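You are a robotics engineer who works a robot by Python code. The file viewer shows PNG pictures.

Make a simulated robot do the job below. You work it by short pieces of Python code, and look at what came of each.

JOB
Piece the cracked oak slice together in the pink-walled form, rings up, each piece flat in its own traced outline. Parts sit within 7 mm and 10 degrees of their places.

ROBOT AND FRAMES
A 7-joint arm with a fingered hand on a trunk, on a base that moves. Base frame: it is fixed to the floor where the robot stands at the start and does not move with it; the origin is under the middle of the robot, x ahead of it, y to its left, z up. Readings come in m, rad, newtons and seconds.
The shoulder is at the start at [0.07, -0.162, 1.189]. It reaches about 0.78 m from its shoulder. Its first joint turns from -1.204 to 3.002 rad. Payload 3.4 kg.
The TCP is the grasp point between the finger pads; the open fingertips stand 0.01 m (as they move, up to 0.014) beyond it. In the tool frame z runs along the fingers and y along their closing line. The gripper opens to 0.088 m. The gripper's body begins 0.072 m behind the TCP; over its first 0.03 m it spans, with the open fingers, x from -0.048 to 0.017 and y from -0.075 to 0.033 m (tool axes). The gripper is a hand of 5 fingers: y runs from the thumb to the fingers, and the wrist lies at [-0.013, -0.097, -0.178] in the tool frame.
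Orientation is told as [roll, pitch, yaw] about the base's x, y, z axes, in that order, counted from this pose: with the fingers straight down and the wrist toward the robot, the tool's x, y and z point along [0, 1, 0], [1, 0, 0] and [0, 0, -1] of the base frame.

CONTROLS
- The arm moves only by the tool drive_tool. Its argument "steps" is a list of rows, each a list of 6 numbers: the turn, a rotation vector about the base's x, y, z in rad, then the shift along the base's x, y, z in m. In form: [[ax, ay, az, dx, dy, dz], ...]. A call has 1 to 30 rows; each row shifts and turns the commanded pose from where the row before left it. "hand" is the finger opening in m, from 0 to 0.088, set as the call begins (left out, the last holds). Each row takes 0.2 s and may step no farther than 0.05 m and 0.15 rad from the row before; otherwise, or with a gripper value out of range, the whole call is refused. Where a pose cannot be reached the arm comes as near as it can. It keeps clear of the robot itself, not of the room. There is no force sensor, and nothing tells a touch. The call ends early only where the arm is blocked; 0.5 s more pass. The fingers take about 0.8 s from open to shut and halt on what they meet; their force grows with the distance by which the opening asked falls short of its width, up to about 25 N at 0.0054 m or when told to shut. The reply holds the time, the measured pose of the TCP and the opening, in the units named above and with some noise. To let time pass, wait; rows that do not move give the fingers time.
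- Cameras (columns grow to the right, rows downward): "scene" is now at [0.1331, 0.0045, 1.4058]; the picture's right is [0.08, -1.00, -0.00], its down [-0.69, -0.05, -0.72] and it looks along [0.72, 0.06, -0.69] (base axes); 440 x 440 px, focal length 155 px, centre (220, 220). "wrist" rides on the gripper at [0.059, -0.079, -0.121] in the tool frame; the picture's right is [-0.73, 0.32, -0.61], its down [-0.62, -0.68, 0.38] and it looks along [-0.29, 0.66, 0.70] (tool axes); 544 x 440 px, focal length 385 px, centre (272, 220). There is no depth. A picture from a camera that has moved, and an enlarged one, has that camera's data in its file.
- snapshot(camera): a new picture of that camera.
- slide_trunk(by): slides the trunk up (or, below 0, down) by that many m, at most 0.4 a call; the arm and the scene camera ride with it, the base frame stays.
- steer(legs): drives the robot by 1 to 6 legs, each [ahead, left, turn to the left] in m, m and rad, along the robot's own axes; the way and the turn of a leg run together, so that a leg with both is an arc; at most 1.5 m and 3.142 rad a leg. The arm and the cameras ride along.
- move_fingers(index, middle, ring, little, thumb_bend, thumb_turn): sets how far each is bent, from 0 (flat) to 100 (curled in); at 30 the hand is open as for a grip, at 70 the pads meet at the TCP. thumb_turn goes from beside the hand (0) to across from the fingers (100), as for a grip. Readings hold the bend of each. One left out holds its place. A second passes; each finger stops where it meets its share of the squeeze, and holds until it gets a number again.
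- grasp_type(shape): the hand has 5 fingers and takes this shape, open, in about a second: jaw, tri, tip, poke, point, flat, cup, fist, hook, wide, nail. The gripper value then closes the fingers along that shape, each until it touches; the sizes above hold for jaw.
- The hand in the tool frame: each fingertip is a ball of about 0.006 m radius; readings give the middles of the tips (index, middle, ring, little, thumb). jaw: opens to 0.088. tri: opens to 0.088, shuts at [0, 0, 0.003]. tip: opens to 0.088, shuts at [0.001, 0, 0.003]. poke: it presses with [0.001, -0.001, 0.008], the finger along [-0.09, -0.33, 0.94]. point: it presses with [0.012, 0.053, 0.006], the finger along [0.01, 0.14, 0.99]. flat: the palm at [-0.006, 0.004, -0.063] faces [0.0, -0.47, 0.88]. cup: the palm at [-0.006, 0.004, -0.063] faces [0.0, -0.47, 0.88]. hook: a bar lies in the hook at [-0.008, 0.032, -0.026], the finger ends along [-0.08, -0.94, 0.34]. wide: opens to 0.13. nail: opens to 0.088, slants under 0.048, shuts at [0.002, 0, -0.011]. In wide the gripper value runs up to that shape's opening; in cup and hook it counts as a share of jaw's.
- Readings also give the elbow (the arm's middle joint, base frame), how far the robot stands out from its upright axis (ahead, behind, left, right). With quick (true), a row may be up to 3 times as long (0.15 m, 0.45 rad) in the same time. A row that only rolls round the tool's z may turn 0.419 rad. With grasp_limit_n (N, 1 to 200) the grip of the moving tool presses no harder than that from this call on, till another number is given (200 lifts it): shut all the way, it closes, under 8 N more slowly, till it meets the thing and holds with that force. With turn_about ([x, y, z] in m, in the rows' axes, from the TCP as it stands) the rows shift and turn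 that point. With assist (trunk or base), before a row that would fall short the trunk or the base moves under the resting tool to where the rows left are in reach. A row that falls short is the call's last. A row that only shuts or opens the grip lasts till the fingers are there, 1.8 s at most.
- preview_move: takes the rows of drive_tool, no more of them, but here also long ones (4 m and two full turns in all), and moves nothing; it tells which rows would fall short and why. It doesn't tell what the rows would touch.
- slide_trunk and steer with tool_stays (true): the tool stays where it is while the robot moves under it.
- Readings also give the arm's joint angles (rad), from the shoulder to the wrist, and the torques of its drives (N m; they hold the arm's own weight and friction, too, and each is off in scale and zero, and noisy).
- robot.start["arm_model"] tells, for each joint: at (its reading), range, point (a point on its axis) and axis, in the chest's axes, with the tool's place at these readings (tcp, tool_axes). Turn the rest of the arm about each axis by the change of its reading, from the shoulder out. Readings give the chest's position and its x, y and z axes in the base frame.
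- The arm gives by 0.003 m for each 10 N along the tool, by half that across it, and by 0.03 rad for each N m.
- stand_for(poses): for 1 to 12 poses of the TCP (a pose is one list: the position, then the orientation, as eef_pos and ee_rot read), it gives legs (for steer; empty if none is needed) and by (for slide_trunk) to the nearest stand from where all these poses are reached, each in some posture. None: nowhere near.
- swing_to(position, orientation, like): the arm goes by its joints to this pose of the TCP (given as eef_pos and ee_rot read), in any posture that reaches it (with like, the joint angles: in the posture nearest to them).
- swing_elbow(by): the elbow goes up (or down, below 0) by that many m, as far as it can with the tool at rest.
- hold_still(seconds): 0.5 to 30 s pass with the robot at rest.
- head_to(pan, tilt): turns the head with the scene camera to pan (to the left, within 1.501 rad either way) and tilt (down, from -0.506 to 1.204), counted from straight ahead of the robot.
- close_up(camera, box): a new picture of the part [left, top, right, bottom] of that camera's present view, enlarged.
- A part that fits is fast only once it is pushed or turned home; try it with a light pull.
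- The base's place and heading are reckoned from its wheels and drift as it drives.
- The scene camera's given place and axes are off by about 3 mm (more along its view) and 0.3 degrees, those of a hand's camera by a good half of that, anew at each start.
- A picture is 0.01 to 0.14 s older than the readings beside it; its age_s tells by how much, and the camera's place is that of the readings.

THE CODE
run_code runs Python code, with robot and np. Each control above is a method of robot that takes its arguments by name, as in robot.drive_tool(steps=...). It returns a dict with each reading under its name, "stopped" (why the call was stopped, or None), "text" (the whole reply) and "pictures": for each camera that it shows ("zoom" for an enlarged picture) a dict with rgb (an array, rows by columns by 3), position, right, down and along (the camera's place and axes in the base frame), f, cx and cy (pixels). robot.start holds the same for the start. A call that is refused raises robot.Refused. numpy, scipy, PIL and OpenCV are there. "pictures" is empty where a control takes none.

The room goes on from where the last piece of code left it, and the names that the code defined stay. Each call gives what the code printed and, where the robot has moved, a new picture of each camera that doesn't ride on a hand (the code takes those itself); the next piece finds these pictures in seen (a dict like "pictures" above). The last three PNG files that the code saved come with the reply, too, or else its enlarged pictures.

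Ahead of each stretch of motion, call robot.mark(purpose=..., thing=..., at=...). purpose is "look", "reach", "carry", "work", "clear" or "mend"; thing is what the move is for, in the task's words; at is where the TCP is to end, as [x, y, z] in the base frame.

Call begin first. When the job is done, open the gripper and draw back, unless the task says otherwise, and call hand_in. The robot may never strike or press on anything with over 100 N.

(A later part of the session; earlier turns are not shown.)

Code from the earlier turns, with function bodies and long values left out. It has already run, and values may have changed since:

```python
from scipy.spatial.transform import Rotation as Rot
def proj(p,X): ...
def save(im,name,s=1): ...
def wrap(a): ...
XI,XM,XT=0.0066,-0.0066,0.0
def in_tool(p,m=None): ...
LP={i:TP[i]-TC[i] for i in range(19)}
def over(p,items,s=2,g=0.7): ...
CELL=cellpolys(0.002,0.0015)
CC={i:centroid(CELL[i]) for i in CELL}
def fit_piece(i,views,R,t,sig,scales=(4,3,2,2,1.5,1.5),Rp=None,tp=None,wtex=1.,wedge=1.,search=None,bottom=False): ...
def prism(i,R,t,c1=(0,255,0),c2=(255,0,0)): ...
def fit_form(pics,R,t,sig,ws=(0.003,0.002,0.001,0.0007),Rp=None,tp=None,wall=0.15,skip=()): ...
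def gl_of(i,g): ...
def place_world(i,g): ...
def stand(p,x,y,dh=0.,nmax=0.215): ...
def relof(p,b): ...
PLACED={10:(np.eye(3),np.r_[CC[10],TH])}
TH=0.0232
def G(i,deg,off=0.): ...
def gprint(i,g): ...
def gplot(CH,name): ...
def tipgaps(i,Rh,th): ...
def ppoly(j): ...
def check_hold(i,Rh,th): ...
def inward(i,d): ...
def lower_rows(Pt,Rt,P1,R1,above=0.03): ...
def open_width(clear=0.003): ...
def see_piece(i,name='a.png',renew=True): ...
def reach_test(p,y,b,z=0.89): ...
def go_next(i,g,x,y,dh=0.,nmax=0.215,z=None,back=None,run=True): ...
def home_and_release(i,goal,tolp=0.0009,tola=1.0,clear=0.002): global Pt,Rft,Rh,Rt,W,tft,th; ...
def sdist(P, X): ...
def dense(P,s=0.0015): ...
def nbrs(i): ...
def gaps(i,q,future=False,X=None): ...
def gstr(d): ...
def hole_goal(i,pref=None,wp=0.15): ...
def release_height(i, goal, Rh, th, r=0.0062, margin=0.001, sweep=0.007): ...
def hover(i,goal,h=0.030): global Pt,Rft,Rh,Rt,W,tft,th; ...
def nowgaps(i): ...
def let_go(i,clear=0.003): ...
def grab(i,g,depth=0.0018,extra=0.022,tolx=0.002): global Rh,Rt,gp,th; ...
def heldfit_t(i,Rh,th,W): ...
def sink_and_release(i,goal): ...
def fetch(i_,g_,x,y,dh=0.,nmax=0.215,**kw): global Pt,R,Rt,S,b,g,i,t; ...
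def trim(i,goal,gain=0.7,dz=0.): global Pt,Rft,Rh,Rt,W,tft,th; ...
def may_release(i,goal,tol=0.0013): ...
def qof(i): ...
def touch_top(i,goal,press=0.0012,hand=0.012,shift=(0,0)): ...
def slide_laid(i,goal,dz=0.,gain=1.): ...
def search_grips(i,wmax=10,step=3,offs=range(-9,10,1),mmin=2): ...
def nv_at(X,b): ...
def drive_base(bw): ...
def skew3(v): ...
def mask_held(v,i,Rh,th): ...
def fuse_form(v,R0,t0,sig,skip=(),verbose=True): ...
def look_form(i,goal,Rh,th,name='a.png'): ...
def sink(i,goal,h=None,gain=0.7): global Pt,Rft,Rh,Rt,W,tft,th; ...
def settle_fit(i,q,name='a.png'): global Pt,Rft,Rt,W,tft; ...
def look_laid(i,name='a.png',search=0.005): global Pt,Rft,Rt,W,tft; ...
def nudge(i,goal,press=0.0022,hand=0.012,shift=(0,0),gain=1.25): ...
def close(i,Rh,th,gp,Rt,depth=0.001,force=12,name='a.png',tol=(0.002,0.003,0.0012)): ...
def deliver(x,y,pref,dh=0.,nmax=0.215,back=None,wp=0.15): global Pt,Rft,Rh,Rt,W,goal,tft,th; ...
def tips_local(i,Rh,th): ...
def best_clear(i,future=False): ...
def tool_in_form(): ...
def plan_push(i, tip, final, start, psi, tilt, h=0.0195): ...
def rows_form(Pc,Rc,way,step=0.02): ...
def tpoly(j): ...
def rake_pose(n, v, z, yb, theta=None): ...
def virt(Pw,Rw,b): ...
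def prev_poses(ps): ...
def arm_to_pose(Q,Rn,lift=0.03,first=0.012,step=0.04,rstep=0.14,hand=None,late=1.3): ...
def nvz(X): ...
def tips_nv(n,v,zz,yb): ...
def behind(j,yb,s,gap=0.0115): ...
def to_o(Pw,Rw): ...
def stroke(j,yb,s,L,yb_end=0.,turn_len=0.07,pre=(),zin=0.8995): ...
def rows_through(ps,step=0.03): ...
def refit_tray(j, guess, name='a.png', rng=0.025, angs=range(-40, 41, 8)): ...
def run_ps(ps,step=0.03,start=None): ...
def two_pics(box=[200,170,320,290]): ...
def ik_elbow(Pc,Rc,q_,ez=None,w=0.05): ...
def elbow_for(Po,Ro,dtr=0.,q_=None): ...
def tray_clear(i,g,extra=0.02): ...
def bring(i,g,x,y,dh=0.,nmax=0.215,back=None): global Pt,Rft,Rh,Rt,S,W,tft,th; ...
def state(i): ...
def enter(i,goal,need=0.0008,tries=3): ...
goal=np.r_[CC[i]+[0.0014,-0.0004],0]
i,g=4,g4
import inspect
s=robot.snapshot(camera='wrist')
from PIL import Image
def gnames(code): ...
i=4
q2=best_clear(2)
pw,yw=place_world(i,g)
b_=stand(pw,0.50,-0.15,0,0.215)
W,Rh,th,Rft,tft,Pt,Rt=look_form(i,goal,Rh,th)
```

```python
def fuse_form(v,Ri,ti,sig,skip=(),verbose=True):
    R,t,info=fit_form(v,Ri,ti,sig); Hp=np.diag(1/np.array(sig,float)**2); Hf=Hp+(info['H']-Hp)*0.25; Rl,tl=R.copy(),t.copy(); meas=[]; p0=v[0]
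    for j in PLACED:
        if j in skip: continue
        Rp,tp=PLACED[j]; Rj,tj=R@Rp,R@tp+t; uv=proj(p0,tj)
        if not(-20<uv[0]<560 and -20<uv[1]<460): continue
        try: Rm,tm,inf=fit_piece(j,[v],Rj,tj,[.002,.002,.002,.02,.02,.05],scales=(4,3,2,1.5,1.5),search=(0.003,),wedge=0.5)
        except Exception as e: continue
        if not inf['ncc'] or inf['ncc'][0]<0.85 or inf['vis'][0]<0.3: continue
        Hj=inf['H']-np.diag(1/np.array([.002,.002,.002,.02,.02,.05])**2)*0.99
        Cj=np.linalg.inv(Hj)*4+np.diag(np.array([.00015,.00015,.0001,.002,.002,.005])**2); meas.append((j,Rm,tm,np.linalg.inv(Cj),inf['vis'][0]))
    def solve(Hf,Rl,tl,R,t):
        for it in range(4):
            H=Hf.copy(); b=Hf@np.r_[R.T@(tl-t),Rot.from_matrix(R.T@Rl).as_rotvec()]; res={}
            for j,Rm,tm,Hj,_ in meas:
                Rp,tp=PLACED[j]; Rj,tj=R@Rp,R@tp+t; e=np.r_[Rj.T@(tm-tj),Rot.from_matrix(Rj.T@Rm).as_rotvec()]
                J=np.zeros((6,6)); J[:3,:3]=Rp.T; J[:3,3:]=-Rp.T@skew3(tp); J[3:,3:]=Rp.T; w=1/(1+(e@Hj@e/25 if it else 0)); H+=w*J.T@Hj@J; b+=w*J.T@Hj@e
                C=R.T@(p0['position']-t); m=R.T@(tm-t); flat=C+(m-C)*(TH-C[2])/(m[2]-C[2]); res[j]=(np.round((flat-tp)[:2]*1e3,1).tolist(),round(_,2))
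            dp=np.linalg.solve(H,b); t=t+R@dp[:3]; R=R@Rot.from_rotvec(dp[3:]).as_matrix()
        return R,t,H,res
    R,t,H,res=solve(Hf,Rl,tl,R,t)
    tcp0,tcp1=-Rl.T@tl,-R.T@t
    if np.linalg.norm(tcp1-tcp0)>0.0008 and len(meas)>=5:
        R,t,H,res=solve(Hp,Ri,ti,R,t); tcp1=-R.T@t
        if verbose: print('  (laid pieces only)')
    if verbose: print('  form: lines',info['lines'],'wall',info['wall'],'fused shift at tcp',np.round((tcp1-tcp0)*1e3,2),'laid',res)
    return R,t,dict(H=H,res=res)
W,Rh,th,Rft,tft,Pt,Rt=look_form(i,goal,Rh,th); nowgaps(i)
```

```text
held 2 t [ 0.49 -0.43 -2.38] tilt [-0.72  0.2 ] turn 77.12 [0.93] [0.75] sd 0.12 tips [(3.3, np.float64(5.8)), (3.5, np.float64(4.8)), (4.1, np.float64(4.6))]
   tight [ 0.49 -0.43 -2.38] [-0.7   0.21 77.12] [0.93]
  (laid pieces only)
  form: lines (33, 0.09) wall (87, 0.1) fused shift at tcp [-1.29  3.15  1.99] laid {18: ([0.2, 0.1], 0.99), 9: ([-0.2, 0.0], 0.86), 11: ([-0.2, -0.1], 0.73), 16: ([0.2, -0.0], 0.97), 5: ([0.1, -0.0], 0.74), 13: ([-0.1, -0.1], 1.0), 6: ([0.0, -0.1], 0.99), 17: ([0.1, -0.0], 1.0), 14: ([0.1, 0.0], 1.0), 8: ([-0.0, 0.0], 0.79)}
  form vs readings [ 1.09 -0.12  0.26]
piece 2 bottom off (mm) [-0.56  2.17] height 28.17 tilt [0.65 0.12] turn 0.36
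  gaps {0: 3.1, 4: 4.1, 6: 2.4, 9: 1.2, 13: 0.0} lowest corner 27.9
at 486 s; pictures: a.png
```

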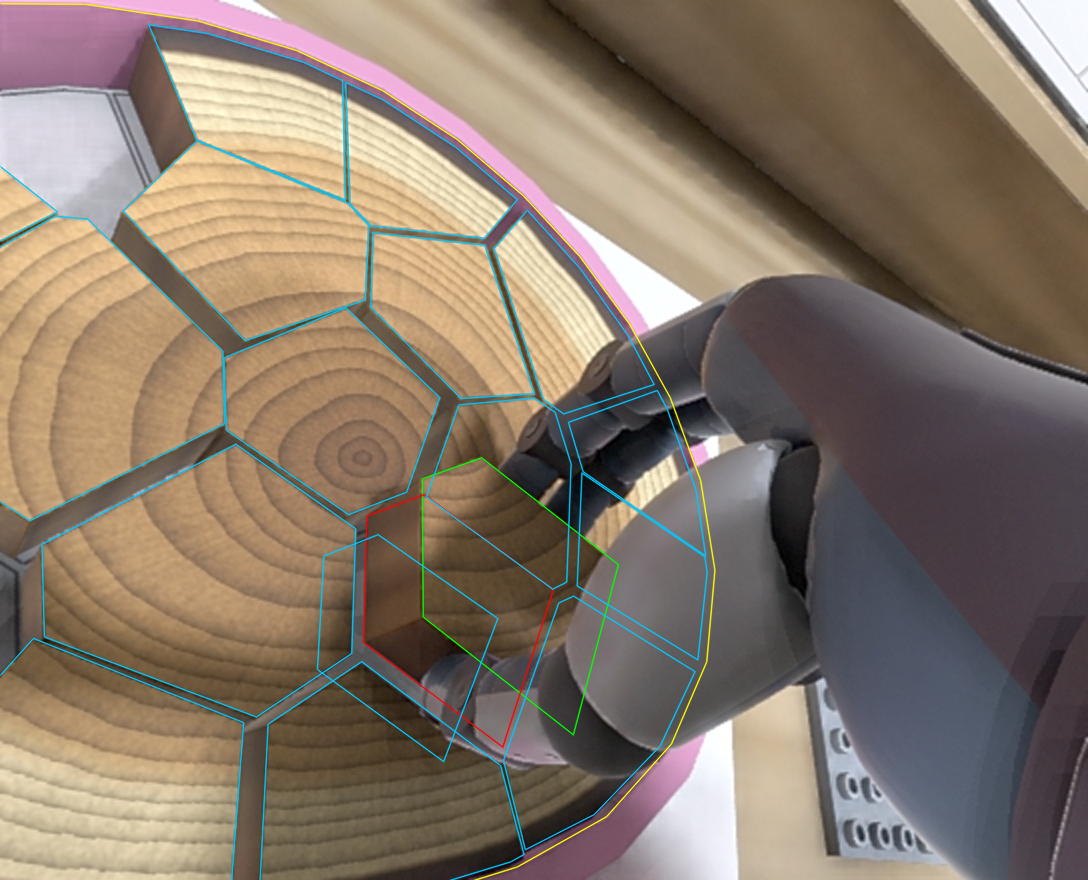

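```python
ok=enter(2,goal,need=0.0010)
print(ok,may_release(2,goal),release_height(2,goal,Rh,th))
save(over(in_tool(W[-1]),prism(2,Rh,th)),'a.png')
```

```text
trim [ 0.75 -1.5  -2.46] -0.27
held 2 t [ 0.46 -0.39 -2.33] tilt [-0.64  0.18] turn 77.13 [0.93] [0.75] sd 0.12 tips [(3.3, np.float64(5.7)), (3.4, np.float64(4.8)), (4.2, np.float64(4.5))]
   tight [ 0.47 -0.4  -2.36] [-0.65  0.19 77.13] [0.93]
  form: lines (31, 0.04) wall (145, 0.08) fused shift at tcp [-0.56  0.28  0.13] laid {18: ([0.1, 0.1], 0.99), 9: ([-0.2, 0.0], 0.86), 11: ([-0.1, -0.1], 0.68), 16: ([0.2, -0.1], 0.97), 5: ([-0.0, 0.1], 0.8), 13: ([-0.1, -0.1], 1.0), 6: ([0.0, -0.1], 1.0), 17: ([0.0, 0.0], 1.0), 14: ([0.1, 0.0], 1.0), 8: ([0.0, 0.0], 0.72)}
  form vs readings [0.51 0.36 0.24]
piece 2 bottom off (mm) [-0.25 -0.37] height 25.42 tilt [0.28 0.1 ] turn -0.1
  gaps {0: 2.3, 4: 1.8, 6: 3.9, 9: 2.2, 13: 2.5} lowest corner 25.3
corr [0.13 0.19]
{'time': 488.3, 'eef_pos': [0.5494, 0.5742, 0.9122], 'ee_rot': [-0.01, -0.002, -0.014], 'finger_gap': 0.0331, 'joint angles': [1.733, 0.593, -2.138, 1.925, 0.852, -1.257, 1.958], 'stopped': None}
held 2 t [ 0.44 -0.35 -2.29] tilt [-0.56  0.17] turn 77.14 [0.93] [0.75] sd 0.18 tips [(3.2, np.float64(5.7)), (3.4, np.float64(4.8)), (4.2, np.float64(4.5))]
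   tight [ 0.46 -0.39 -2.33] [-0.59  0.2  77.13] [0.93]
  (laid pieces only)
  form: lines (40, 0.08) wall (98, 0.1) fused shift at tcp [ 1.56 -0.6  -0.55] laid {18: ([0.2, 0.1], 1.0), 9: ([-0.3, 0.0], 0.76), 11: ([-0.2, -0.1], 0.68), 16: ([0.3, -0.0], 0.96), 5: ([0.1, -0.0], 0.78), 13: ([-0.2, -0.1], 0.95), 6: ([0.0, -0.1], 1.0), 17: ([0.1, -0.0], 1.0), 14: ([0.1, 0.0], 1.0), 8: ([-0.0, 0.1], 0.75)}
  form vs readings [ 0.5  -0.25 -0.16]
piece 2 bottom off (mm) [ 0.29 -0.28] height 13.0 tilt [0.14 0.09] turn -0.13
  release height 12.9
  gaps {0: 1.8, 4: 2.0, 6: 3.5, 9: 2.7, 13: 2.5} lowest corner 12.9
True True 0.01291728505484135
at 488 s; pictures: scene, a.png
```

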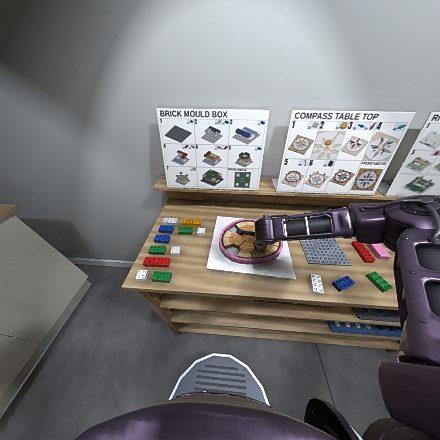

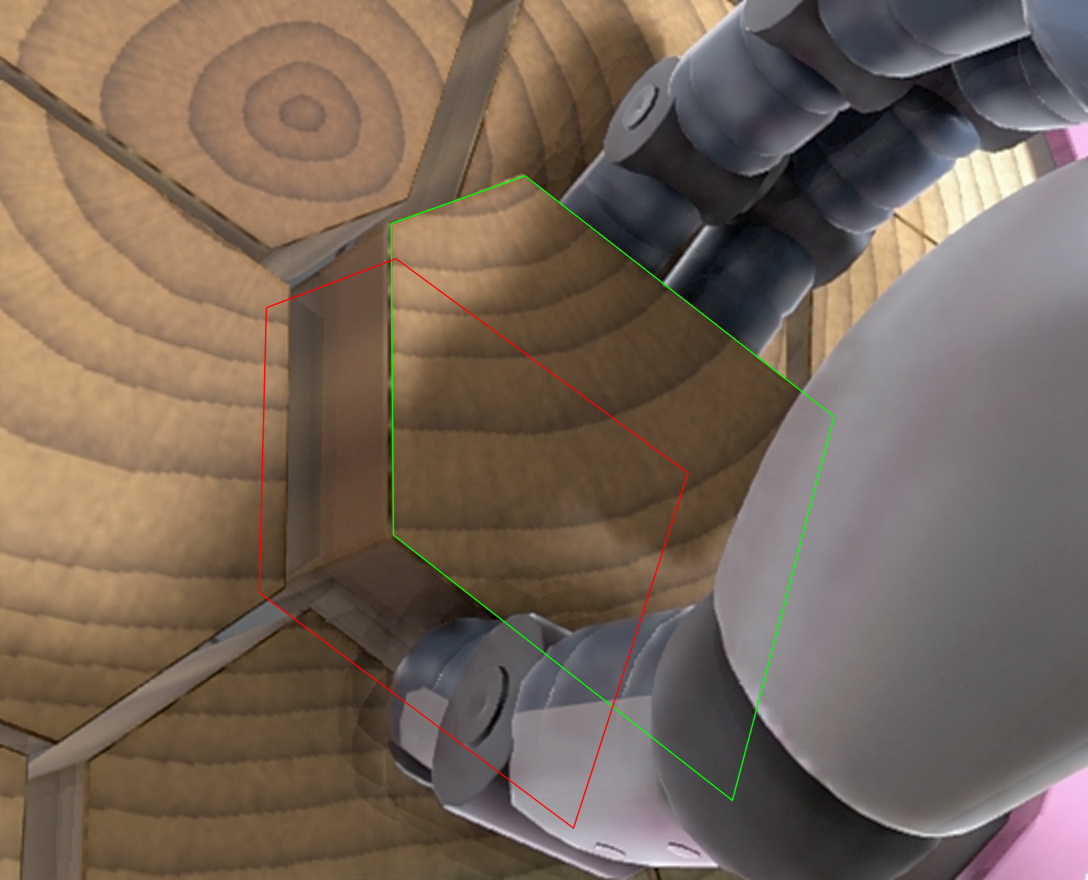

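```python
ok=let_go(2); print(ok, (qof(2)-np.r_[CC[2],0])*[1e3,1e3,57.3], gstr(gaps(2,qof(2))))
for j in (1,3): best_clear(j)
g1=G(1,-22,-1); gprint(1,g1); tray_clear(1,g1)
g3=G(3,0,0); gprint(3,g3); tray_clear(3,g3)
```

```text
489.7 0.0425 [[0.0081, 0.0264, 0.0025], [-0.007, 0.027, 0.0031], [0.0, -0.0276, 0.0021]]
  (laid pieces only)
  form: lines (40, 0.06) wall (128, 0.09) fused shift at tcp [-0.87  0.86  0.45] laid {18: ([0.2, 0.1], 1.0), 9: ([-0.3, 0.0], 0.7), 11: ([-0.2, -0.2], 0.69), 16: ([0.2, -0.0], 0.96), 5: ([0.1, -0.0], 0.77), 13: ([-0.2, 0.1], 1.0), 6: ([0.0, -0.1], 1.0), 17: ([0.1, -0.0], 1.0), 14: ([0.1, 0.0], 1.0), 8: ([-0.0, 0.0], 0.75)}
settled [0.94] [0.88]
piece 2 bottom off (mm) [1.33 0.55] height -0.27 tilt [0.03 0.14] turn -0.44
piece 2 bottom off (mm) [1.31 0.63] height -0.11 tilt [0. 0.] turn -0.42
  gaps {0: 1.1, 4: 2.8, 6: 2.6, 9: 3.1, 13: 2.2}
True [ 1.3088  0.6295 -0.4185] {0: 1.1, 4: 2.8, 6: 2.6, 9: 3.1, 13: 2.2}
1 best at [0.4 1. ] -0.8 {8: 1.2, 11: 1.3, 13: 1.7, 15: 2.9, 'wall': 1.2}
3 best at [ 1.5 -0.7] -0.8 {8: 1.1, 10: 2.5, 14: 1.3, 16: 3.5, 'wall': 1.1}
 1 place  -22 pick   76 wedge  6.1 margin  8 off  -1 w 49 skew -2.1 wall -15 [9. 9. 3.]
[([0.801, -0.253], {}), ([0.814, -0.256], {}), ([0.776, -0.332], {})]
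 3 place    0 pick   73 wedge  5.9 margin  4 off   0 w 49 skew  0.1 wall -14 [ 45. -46.  12.]
[([0.817, -0.541], {}), ([0.828, -0.546], {}), ([0.787, -0.619], {})]
at 490 s; pictures: scene, a.png
```

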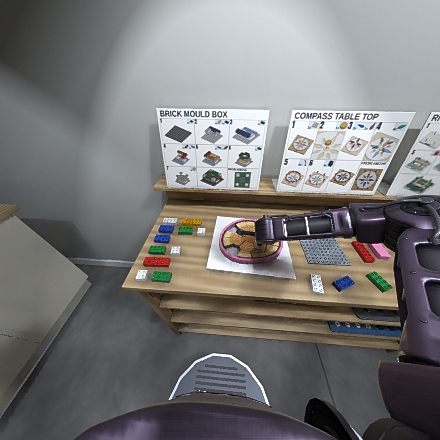

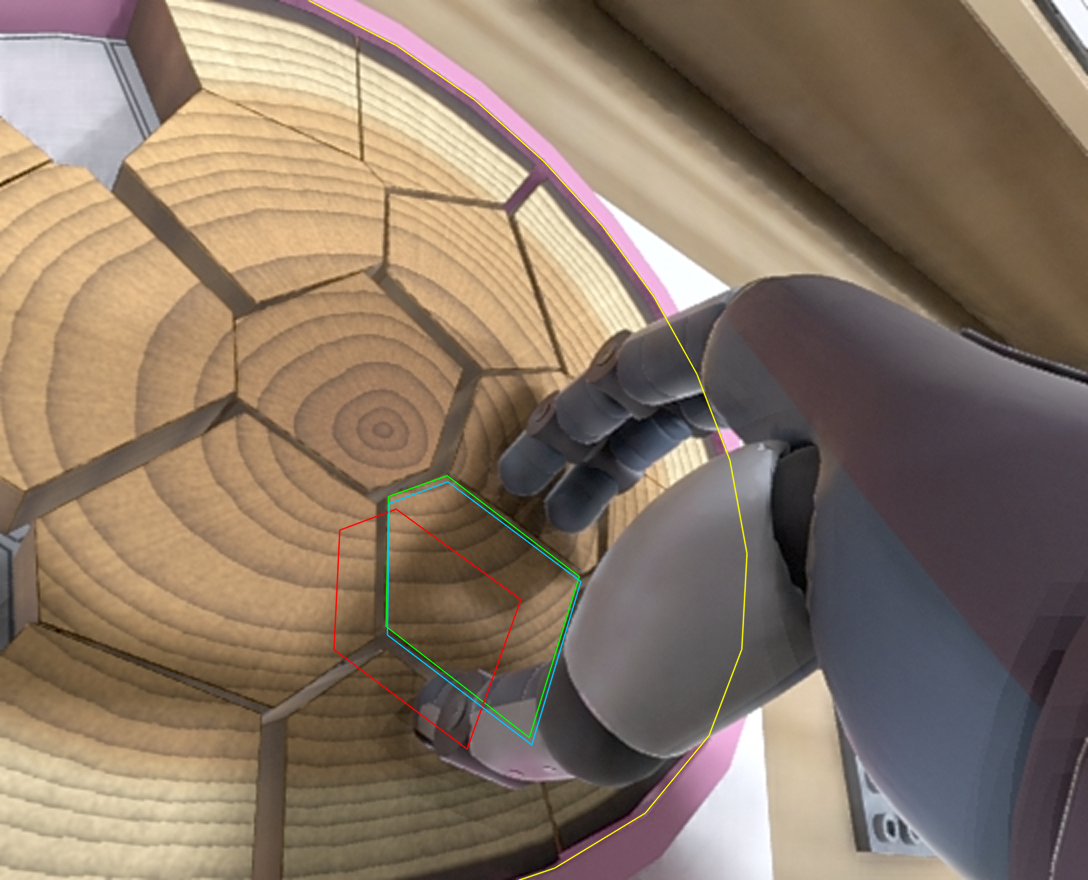

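```python
fetch(1,g1,0.585,-0.2)
```

```text
1 place  -22 pick   76 wedge  6.1 margin  8 off  -1 w 49 skew -2.1 wall -15 [9. 9. 3.]
pick rel [ 0.585 -0.2  ] 68
{'time': 493.0, 'eef_pos': [0.6501, 0.5062, 0.9864], 'ee_rot': [0.009, -0.003, 1.553], 'finger_gap': 0.0424, 'joint angles': [1.6, 0.78, -1.721, 1.042, 2.227, -1.121, -1.089], 'stopped': None}
form (113, 0.08) (596, 0.09)
10 off   1.4   1.2 turn  -0.6  moved -0.0 -0.0 [0.99] [0.95] 
18 off   1.8  -1.0 turn  -0.4  moved  0.0 -0.0 [0.95] [1.0] 
 9 off  -0.5  -0.7 turn  -0.1  moved -0.2  0.2 [0.97] [0.92] 
 7 off   0.3  -0.9 turn  -0.7  moved -0.1  0.1 [0.97] [0.97] 
11 off  -0.4   1.9 turn  -0.9  moved -0.0  0.0 [0.97] [1.0] 
12 off  -1.2  -2.3 turn  -0.9  moved -0.1  0.1 [0.97] [0.98] 
16 off   2.6  -1.7 turn  -0.7  moved -0.0  0.0 [0.96] [0.98] 
15 off   1.6   1.5 turn  -0.1  moved -0.0 -0.1 [0.99] [0.99] 
 5 off   0.0  -2.6 turn  -1.5  moved -0.0  0.1 [0.98] [0.98] 
13 off  -1.3   0.6 turn   0.9  moved -0.1  0.3 [0.98] [1.0] 
 6 off  -0.9   4.0 turn   1.3  moved -0.0  0.0 [0.97] [1.0] 
17 off   1.2  -0.7 turn  -0.7  moved -0.0  0.0 [0.97] [1.0] 
14 off   3.9  -0.4 turn  -1.6  moved -0.0  0.0 [0.98] [1.0] 
 8 off   0.2   2.6 turn   1.0  moved -0.0 -0.0 [0.98] [1.0] 
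 0 off   0.5   0.8 turn   0.1  moved -0.1  0.1 [0.97] [1.0] 
 4 off  -0.9  -0.1 turn  -1.3  moved -0.1  0.1 [0.99] [0.93] 
 2 off   1.2   1.1 turn  -0.5  moved -0.1  0.4 [0.96] [1.0] 
legs [[0.022, -0.614, 0.009]] landed off [0.011 0.004 0.029] None t 496.7
tray: seen [1, 3] resid [3.8 3.8] drift change [1.5 3.3] -0.8
base n,v [ 0.212 -0.104] heading 2.5
seen 1 [-3.4 -1.8  0. ] [0.91] [0.94]
  edges [-0.03 -0.09  0.15] [(107, 0.01), (0, 0)]
  texture renewed
[-0.029  0.006 -0.1  ] [ 0.5648 -0.2159]
at 497 s; pictures: scene, b.png, a.png
```

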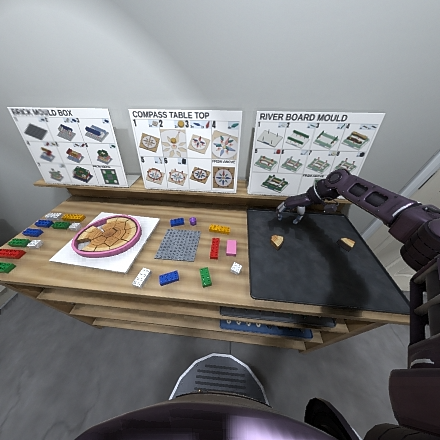

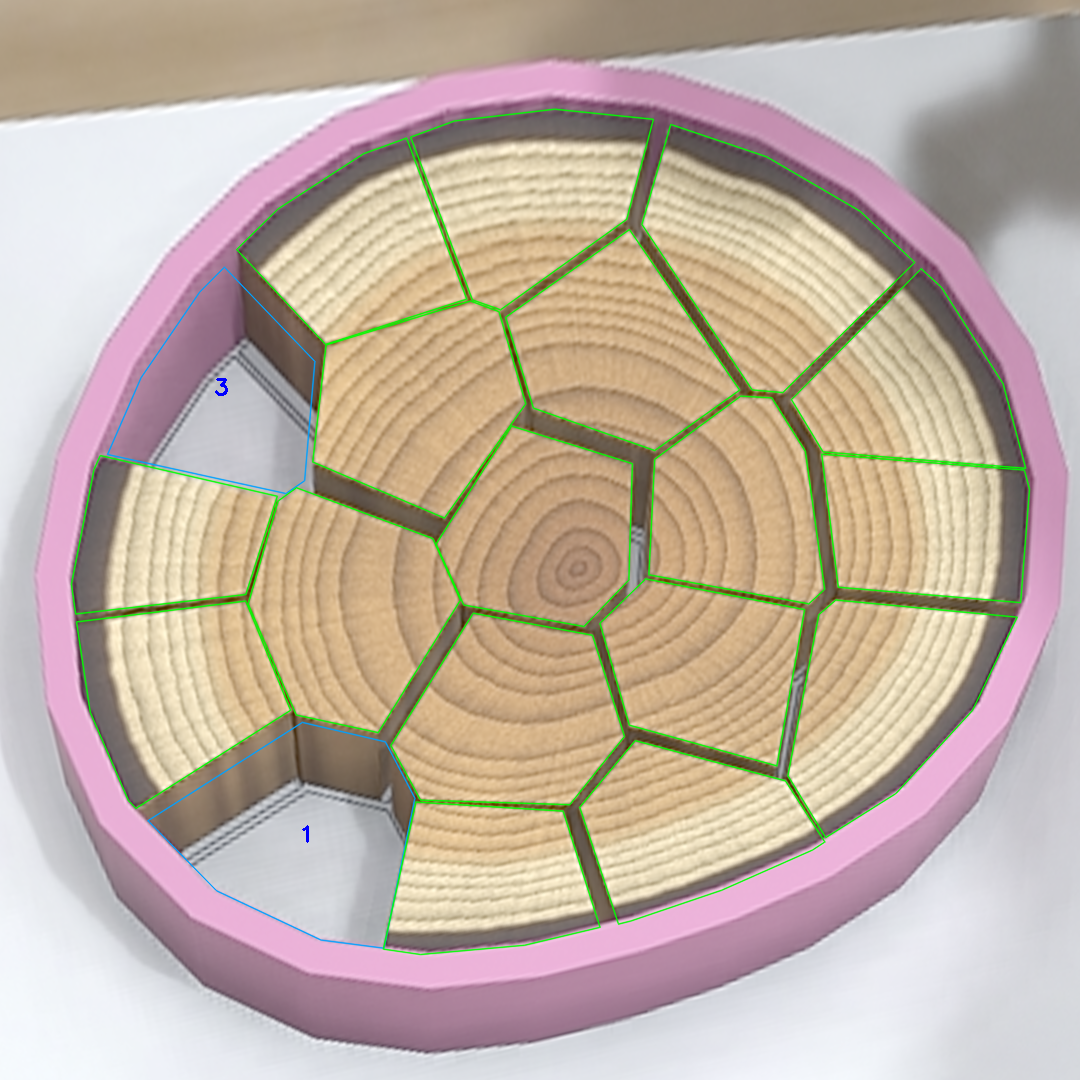

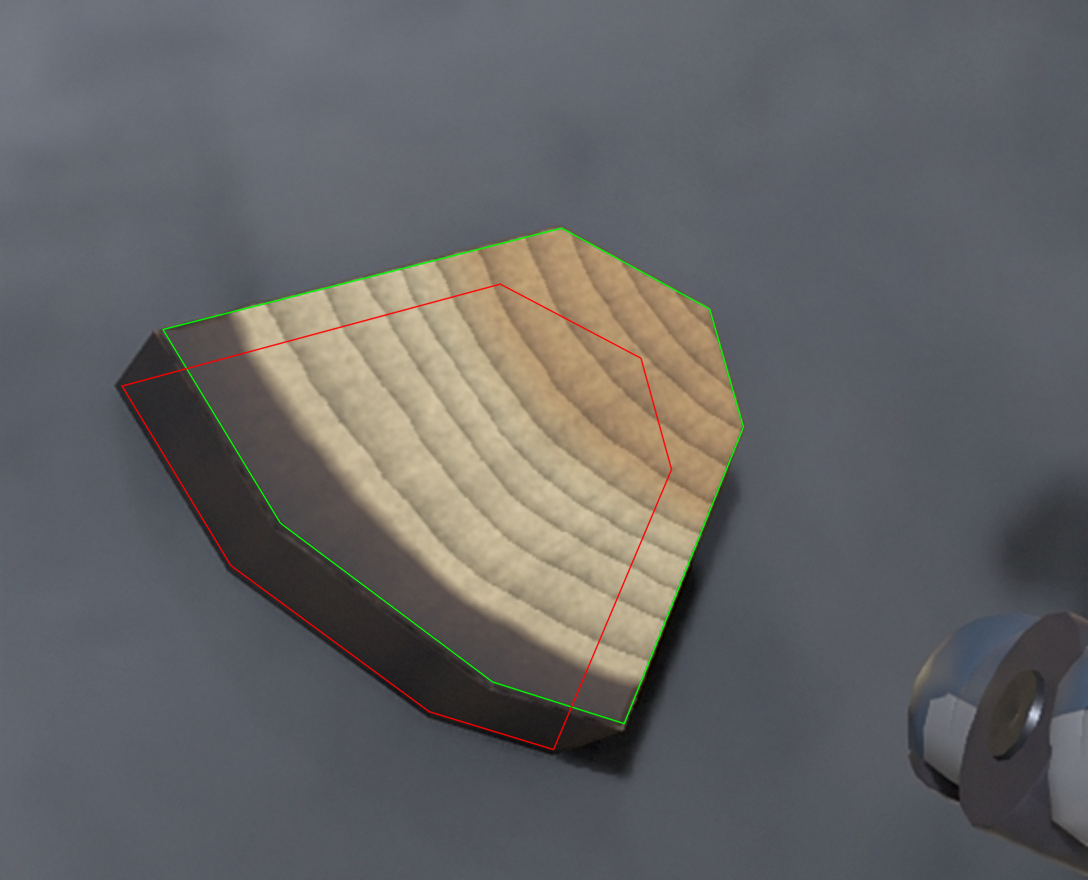

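```python
grab(1,g,depth=0.0028,tolx=0.0012)
print(Rh@gl_of(1,g)+th)
print(np.round((LP[1]+CC[1]-CELL[1])*1e3,2) if len(LP[1])==len(CELL[1]) else (LP[1]+CC[1],CELL[1]))
```

```text
{'time': 498.9, 'eef_pos': [0.8713, -0.0285, 0.8847], 'ee_rot': [-0.002, 0.001, 1.563], 'finger_gap': 0.0729, 'joint angles': [1.41, 0.806, -1.749, 1.171, 2.173, -0.862, -1.094], 'stopped': None}
grip point in tool [-1.03 -1.21 -2.35] {'ncc': [0.96], 'vis': [0.74], 'edge': [(70, -0.01), (1, -0.0)], 'sd': array([0.1 , 0.12, 0.21, 0.14, 0.13, 0.1 ])}
500.7 0.0454 [[0.0068, 0.0268, 0.0029], [-0.0066, 0.0293, 0.0028], [-0.0003, -0.0301, 0.0023]]
held 1 t [-0.09 -3.11 -3.26] tilt [-0.6   0.42] turn 68.55 [0.95] [0.73] sd 0.15 tips [(3.8, np.float64(6.0)), (4.3, np.float64(5.8)), (4.6, np.float64(5.8))]
[-0.0011 -0.0006 -0.0032]
[[0. 0.]
 [0. 0.]
 [0. 0.]
 [0. 0.]
 [0. 0.]
 [0. 0.]
 [0. 0.]]
at 501 s; pictures: scene, a.png
```

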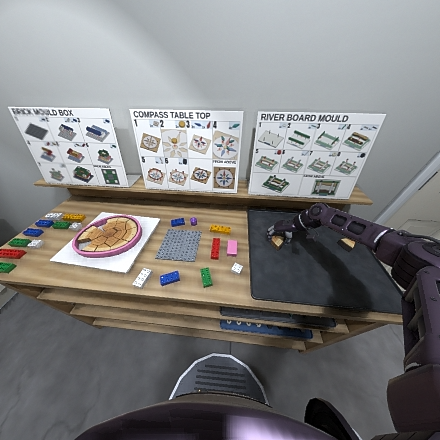

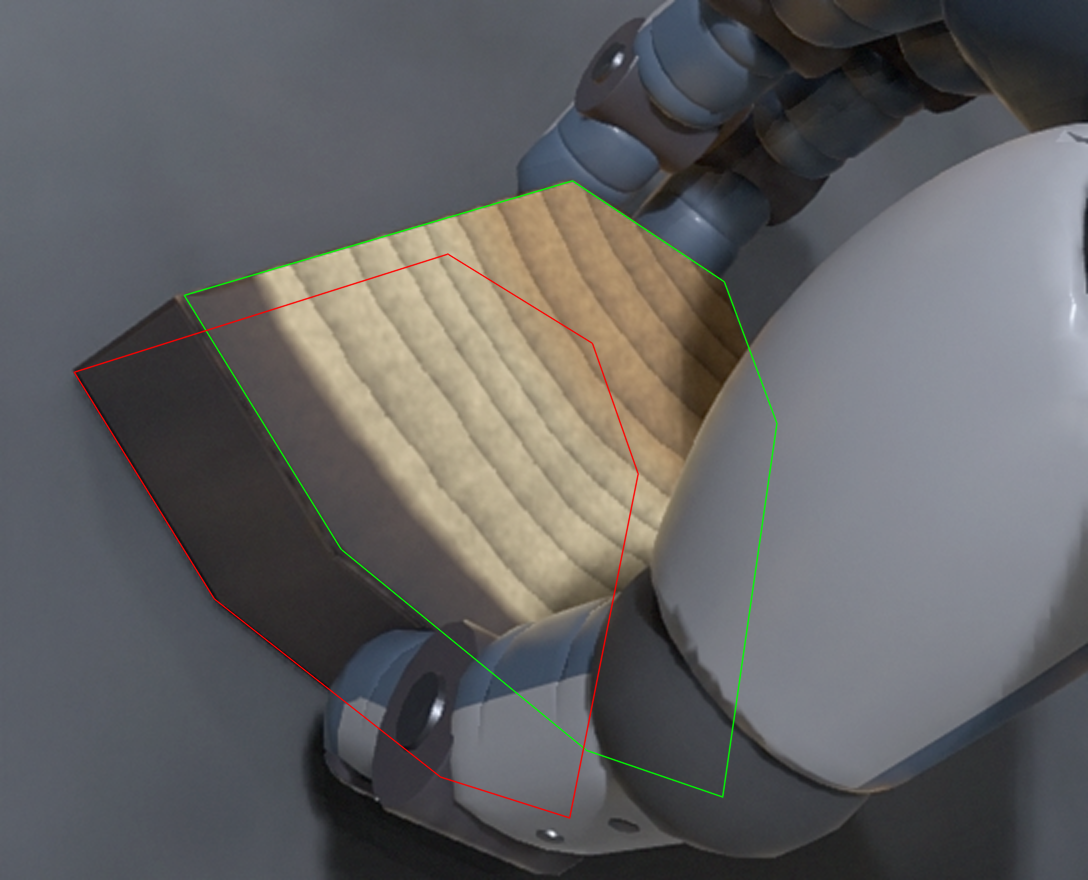

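```python
for j in sorted(PLACED): print(j,gstr(gaps(j,qof(j))))
q1=best_clear(1)
pw,yw=place_world(i,g); b_=stand(pw,0.52,-0.10,0,0.215); print(relof(pw,b_),np.degrees(wrap(yw-b_[2])), b_)
Image.fromarray(s['pictures']['wrist']['rgb']).resize((54,44)).save('w.png')
```

```text
0 {2: 1.2, 4: 3.7, 5: 1.6, 6: 5.0, 7: 3.4, 12: 3.7, 17: 1.4}
2 {0: 1.2, 4: 3.2, 6: 2.3, 9: 3.1, 13: 2.0}
4 {0: 3.7, 2: 3.2, 7: 3.2, 9: 0.8, 'wall': 0.3}
5 {0: 1.6, 12: 2.3, 17: 2.6, 18: 4.0, 'wall': -0.1}
6 {0: 5.0, 2: 2.3, 8: 0.2, 13: 1.6, 14: 0.3, 17: 4.9}
7 {0: 3.4, 4: 3.2, 12: 0.5, 'wall': 0.5}
8 {6: 0.2, 10: 0.5, 13: 4.4, 14: 5.9, 15: 0.3}
9 {2: 3.1, 4: 0.8, 11: 4.2, 13: 2.4, 'wall': 0.6}
10 {8: 0.5, 15: 1.6, 'wall': -0.1}
11 {9: 4.2, 13: 0.6, 'wall': 1.1}
12 {0: 3.7, 5: 2.3, 7: 0.5, 'wall': -0.3}
13 {2: 2.0, 6: 1.6, 8: 4.4, 9: 2.4, 11: 0.6}
14 {6: 0.3, 8: 5.9, 16: 0.2, 17: 1.2, 18: 0.4}
15 {8: 0.3, 10: 1.6, 'wall': 0.2}
16 {14: 0.2, 18: 1.0, 'wall': -0.3}
17 {0: 1.4, 5: 2.6, 6: 4.9, 14: 1.2, 18: 2.3}
18 {5: 4.0, 14: 0.4, 16: 1.0, 17: 2.3, 'wall': -0.4}
1 best at [0.4 1. ] -0.9 {8: 1.2, 11: 1.4, 13: 1.4, 15: 2.8, 'wall': 1.1}
[ 0.52 -0.1 ] -31.34900385159676 [0.0708 0.6124 0.157 ]
at 501 s; pictures: w.png
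```

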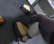

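```python
gs=deliver(0.52,-0.10,q1)
```

```text
place rel [ 0.52 -0.1 ] -31
{'time': 504.7, 'eef_pos': [0.7811, 0.0513, 0.9656], 'ee_rot': [0.0, 0.002, -0.152], 'finger_gap': 0.0437, 'joint angles': [1.885, 0.475, -2.131, 1.92, 1.091, -1.37, 2.094], 'stopped': None}
held 1 t [-0.35 -3.19 -2.67] tilt [-0.09  0.46] turn 68.48 [0.98] [0.74] sd 0.18 tips [(2.7, np.float64(5.7)), (3.3, np.float64(5.9)), (4.5, np.float64(5.2))]
  shifted 0.6 mm 0.5 deg 0.0437 [[0.007, 0.0256, 0.0032], [-0.007, 0.0282, 0.0035], [-0.0003, -0.0301, 0.0023]]
legs [[-0.032, 0.698, -0.043]] landed off [-0.006 -0.     0.007] None t 508.6
form: shift [-15.1  -8.2  -0.1] 1.08 {'lines': (56, 0.06), 'wall': (321, 0.11), 'bad': 254}
base n,v [0.18  0.609] heading -0.7
held 1 t [-0.34 -3.55 -3.26] tilt [-0.02  0.83] turn 68.84 [0.95] [0.73] sd 0.12 tips [(3.1, np.float64(6.0)), (3.0, np.float64(5.8)), (4.1, np.float64(5.9))]
  shifted 0.7 mm 0.5 deg 0.0437 [[0.007, 0.0256, 0.0032], [-0.0081, 0.0276, 0.003], [-0.0003, -0.0301, 0.0023]]
goal off [0.39 1.21] -0.87 {8: 1.3, 11: 1.5, 13: 1.5, 15: 2.8, 'wall': 1.0}
held 1 t [-0.33 -3.55 -3.28] tilt [-0.06  0.82] turn 68.82 [0.95] [0.73] sd 0.12 tips [(3.1, np.float64(6.1)), (3.0, np.float64(5.8)), (4.1, np.float64(6.0))]
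   tight [-0.34 -3.54 -3.27] [-0.05  0.82 68.82] [0.95]
  form: lines (82, 0.03) wall (427, 0.09) fused shift at tcp [-0.07  0.13  0.03] laid {10: ([0.0, -0.1], 0.93), 18: ([-0.1, 0.1], 0.99), 11: ([-0.1, -0.1], 0.3), 16: ([0.1, -0.2], 0.95), 15: ([-0.0, -0.1], 0.71), 14: ([-0.0, -0.0], 0.97), 8: ([-0.0, -0.0], 0.36)}
  form vs readings [ 0.07 -0.68  0.19]
piece 1 bottom off (mm) [11.76  0.07] height 65.9 tilt [0.42 0.96] turn -1.01
{'time': 509.7, 'eef_pos': [0.4843, 0.6661, 0.928], 'ee_rot': [-0.004, -0.015, -0.171], 'finger_gap': 0.0434, 'joint angles': [1.89, 0.398, -2.288, 1.958, 1.021, -1.278, 2.255], 'stopped': None}
held 1 t [-0.68 -3.61 -3.17] tilt [-0.87  0.59] turn 67.8 [0.96] [0.74] sd 0.12 tips [(3.3, np.float64(5.2)), (3.7, np.float64(5.4)), (4.5, np.float64(5.5))]
   tight [-0.65 -3.62 -3.2 ] [-0.64  0.67 67.96] [0.96]
  form: lines (45, 0.05) wall (336, 0.09) fused shift at tcp [-0.05  0.15  0.04] laid {10: ([0.0, -0.0], 0.94), 18: ([-0.0, 0.0], 0.99), 16: ([0.2, -0.2], 0.95), 15: ([-0.0, -0.0], 0.92), 17: ([-0.1, -0.0], 0.36), 14: ([0.0, -0.0], 0.96), 8: ([-0.0, -0.0], 0.57)}
  form vs readings [ 1.    0.53 -0.15]
piece 1 bottom off (mm) [-1.53  1.03] height 29.3 tilt [ 0.43 -0.26] turn 0.66
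  gaps {8: 3.1, 11: 1.9, 13: 3.3, 15: 3.9, 'wall': -0.9} lowest corner 29.0
at 510 s; pictures: scene, a.png
```

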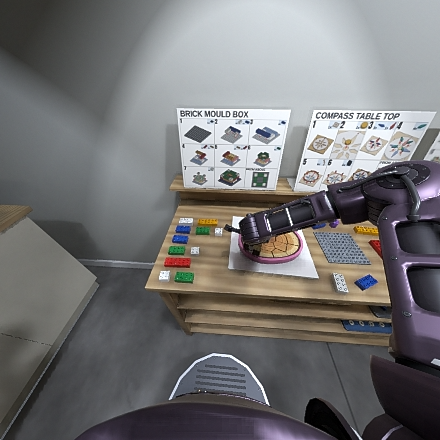

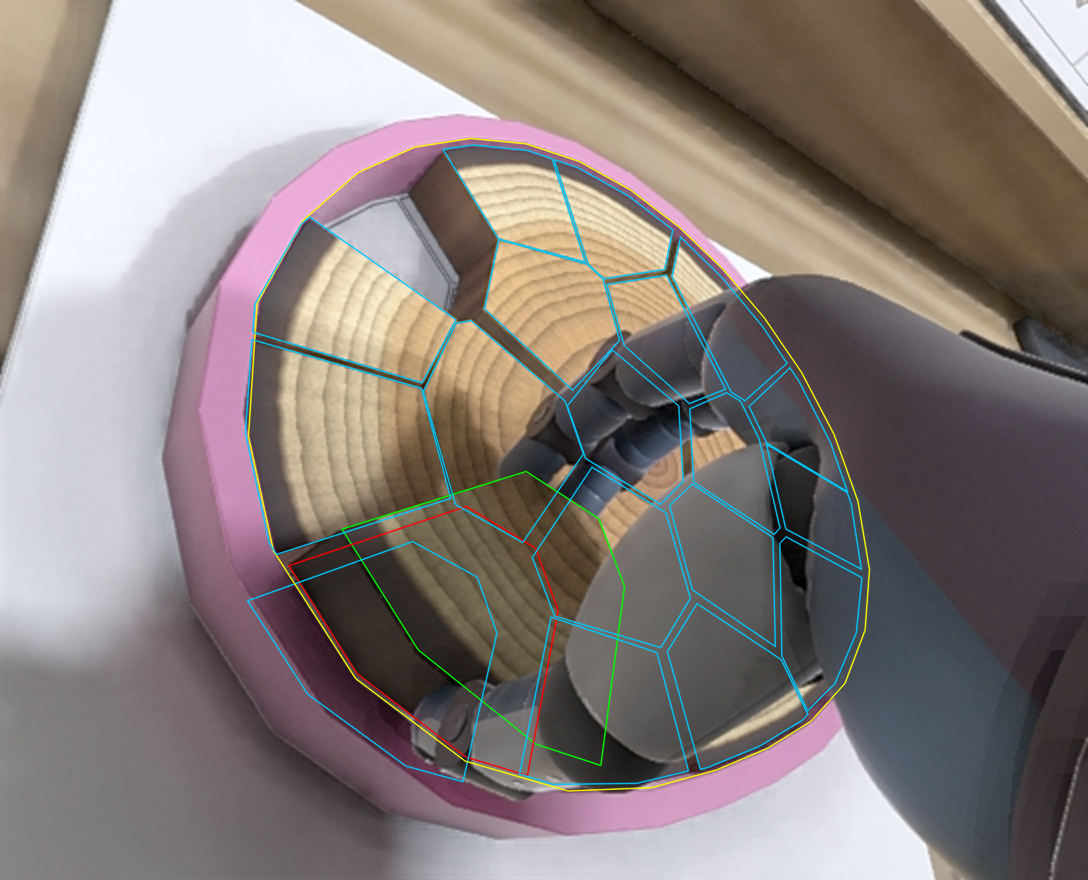

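```python
ok=enter(1,goal,need=0.0005)
print(ok,may_release(1,goal),release_height(1,goal,Rh,th))
save(over(in_tool(W[-1]),prism(1,Rh,th)),'b.png')
```

```text
trim [ 1.29 -0.54 -0.81] -0.49
held 1 t [-0.62 -3.51 -3.15] tilt [-0.82  0.63] turn 67.9 [0.96] [0.74] sd 0.12 tips [(3.2, np.float64(5.1)), (3.6, np.float64(5.4)), (4.6, np.float64(5.5))]
   tight [-0.62 -3.51 -3.15] [-0.78  0.63 67.93] [0.96]
  form: lines (44, 0.06) wall (347, 0.08) fused shift at tcp [-0.05  0.08  0.14] laid {10: ([0.1, -0.0], 0.94), 18: ([-0.1, 0.0], 0.99), 16: ([0.1, -0.2], 0.95), 15: ([-0.0, 0.0], 0.89), 17: ([-0.2, 0.0], 0.34), 14: ([-0.0, -0.0], 0.95), 8: ([-0.1, 0.0], 0.56)}
  form vs readings [ 1.36  0.18 -0.5 ]
piece 1 bottom off (mm) [-0.2   0.79] height 28.97 tilt [ 0.57 -0.37] turn 0.67
  gaps {8: 1.7, 11: 2.0, 13: 2.4, 15: 2.9, 'wall': 0.2} lowest corner 28.6
trim [ 0.27 -0.58 -0.38] -0.5
held 1 t [-0.58 -3.47 -3.13] tilt [-0.76  0.64] turn 68.03 [0.96] [0.74] sd 0.12 tips [(3.2, np.float64(5.1)), (3.6, np.float64(5.4)), (3.9, np.float64(5.3))]
   tight [-0.59 -3.44 -3.09] [-0.77  0.61 68.02] [0.96]
  form: lines (49, 0.06) wall (324, 0.09) fused shift at tcp [-0.03  0.18  0.03] laid {10: ([0.0, -0.0], 0.94), 18: ([-0.0, 0.0], 0.99), 16: ([0.2, -0.2], 0.96), 15: ([-0.0, -0.1], 0.9), 17: ([-0.0, -0.0], 0.38), 14: ([0.0, -0.1], 0.97), 8: ([-0.0, -0.0], 0.58)}
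  form vs readings [ 0.05 -0.18 -0.14]
piece 1 bottom off (mm) [-0.01  0.04] height 28.22 tilt [ 0.55 -0.32] turn 0.15
  gaps {8: 1.3, 11: 1.5, 13: 1.6, 15: 2.8, 'wall': 0.9} lowest corner 27.9
corr [ 0.   -0.03]
{'time': 512.5, 'eef_pos': [0.4864, 0.665, 0.9157], 'ee_rot': [-0.003, -0.01, -0.187], 'finger_gap': 0.0434, 'joint angles': [1.855, 0.393, -2.292, 1.936, 1.002, -1.279, 2.272], 'stopped': None}
held 1 t [-0.77 -3.05 -2.51] tilt [-0.54  0.29] turn 68.21 [0.96] [0.74] sd 0.2 tips [(2.7, np.float64(4.6)), (3.2, np.float64(5.0)), (4.4, np.float64(4.6))]
   tight [-0.6  -3.35 -2.96] [-0.67  0.52 68.14] [0.96]
  form: lines (42, 0.04) wall (279, 0.08) fused shift at tcp [-0.25  0.22 -0.31] laid {10: ([0.1, -0.1], 0.94), 18: ([-0.0, 0.1], 1.0), 16: ([0.2, -0.2], 0.97), 15: ([0.0, -0.1], 0.95), 17: ([-0.0, -0.0], 0.47), 14: ([0.1, -0.1], 0.97), 8: ([0.0, -0.1], 0.55)}
  form vs readings [ 0.85  0.11 -0.1 ]
piece 1 bottom off (mm) [-0.02 -0.03] height 16.53 tilt [ 0.48 -0.26] turn -0.48
  release height 16.7
  gaps {8: 1.2, 11: 1.4, 13: 1.5, 15: 2.5, 'wall': 1.0} lowest corner 16.2
True True 0.016507605966301755
at 513 s; pictures: scene, a.png, b.png
```

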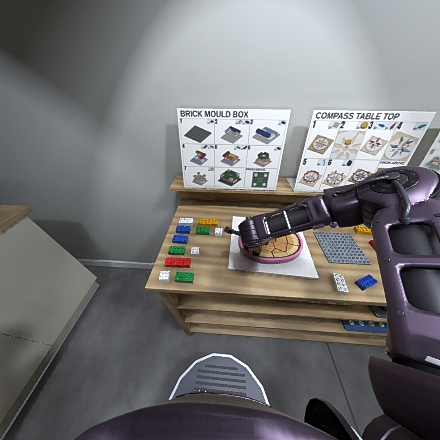

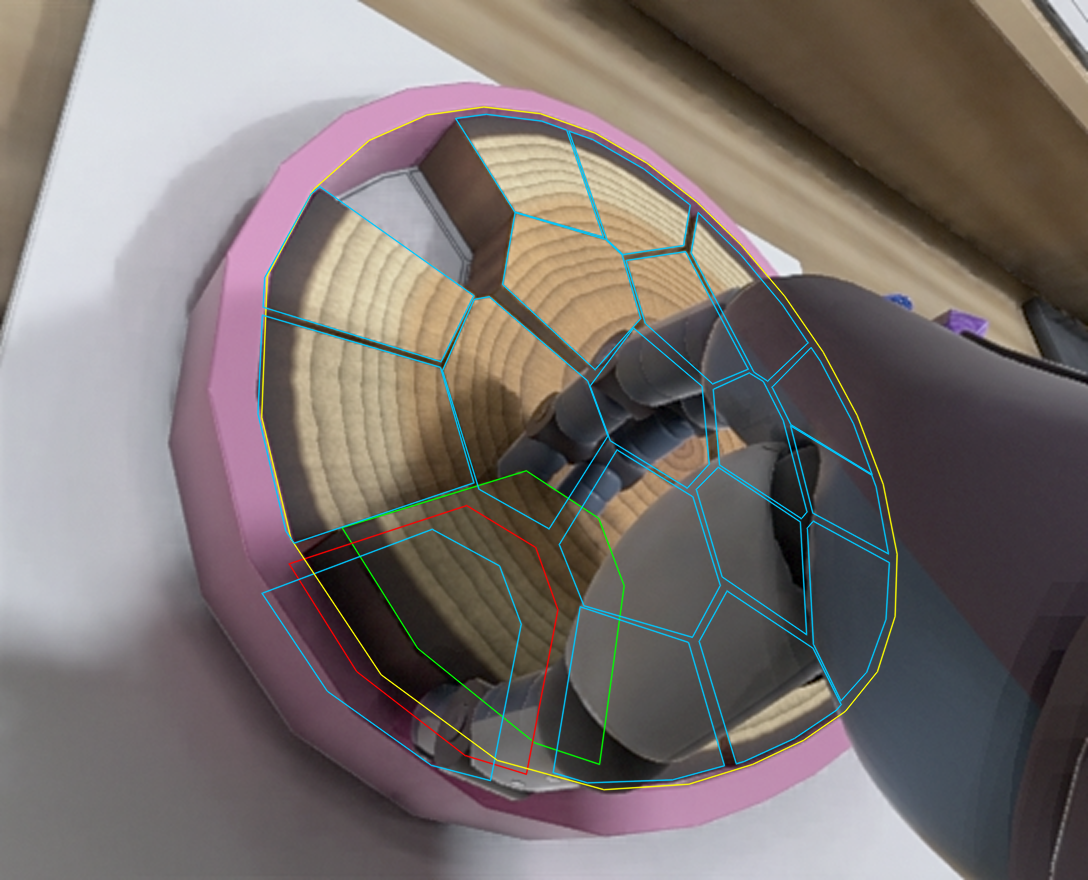

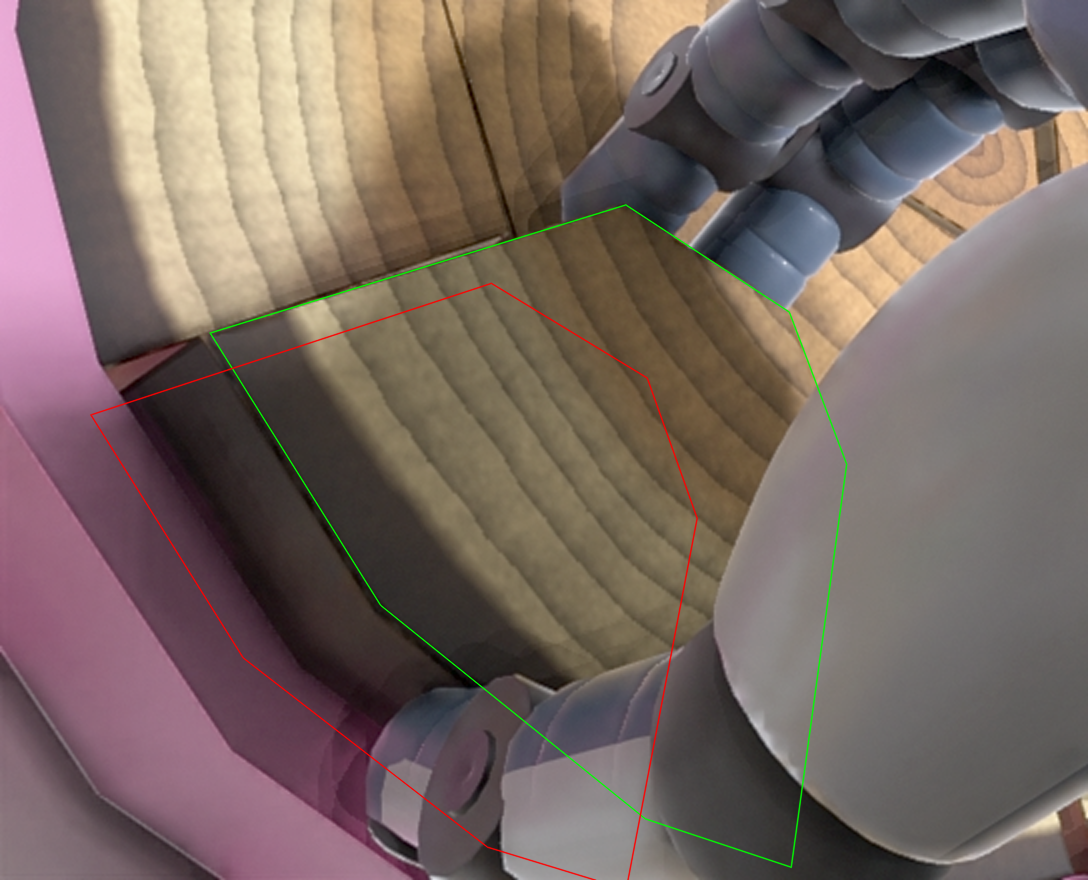

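```python
ok=let_go(1); print(ok, (qof(1)-np.r_[CC[1],0])*[1e3,1e3,57.3], gstr(gaps(1,qof(1))))
print(np.round(LP[3]*1e3,1))
P_=LP[3]; E_=np.roll(P_,-1,0)-P_; print(np.round(np.linalg.norm(E_,axis=1)*1e3,1), np.round(np.degrees(np.arctan2(-E_[:,0],E_[:,1])),1))
print(XI,XM,XT)
```

```text
513.9 0.0539 [[0.0081, 0.0329, 0.0035], [-0.0081, 0.0329, 0.0029], [-0.0005, -0.0343, 0.0019]]
  form: lines (40, 0.05) wall (297, 0.08) fused shift at tcp [-0.09  0.11  0.09] laid {10: ([0.0, -0.0], 0.94), 18: ([-0.0, 0.0], 1.0), 16: ([0.2, -0.2], 0.97), 15: ([-0.1, -0.0], 0.97), 17: ([-0.1, -0.0], 0.44), 14: ([0.0, -0.0], 0.96), 8: ([-0.0, -0.0], 0.63)}
settled [0.98] [0.86]
piece 1 bottom off (mm) [0.01 0.04] height -0.77 tilt [-0.02 -0.2 ] turn -1.76
piece 1 bottom off (mm) [-0.28  0.43] height -0.17 tilt [0. 0.] turn -1.85
  gaps {8: 1.7, 11: 0.4, 13: 1.0, 15: 3.2, 'wall': 0.4}
True [-0.2824  0.4283 -1.8548] {8: 1.7, 11: 0.4, 13: 1.0, 15: 3.2, 'wall': 0.4}
[[ 32.2  -0. ]
 [ 25.9   6.2]
 [  4.5  20.8]
 [-14.7  29.2]
 [-24.4 -15.4]
 [-21.2 -20. ]
 [  8.6 -22.6]]
[ 8.8 25.9 20.9 45.7  5.6 29.9 32.7] [  45.1   55.6   66.4  167.6 -145.3  -94.9  -46.2]
0.0066 -0.0066 0.0
at 514 s; pictures: scene, a.png
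```

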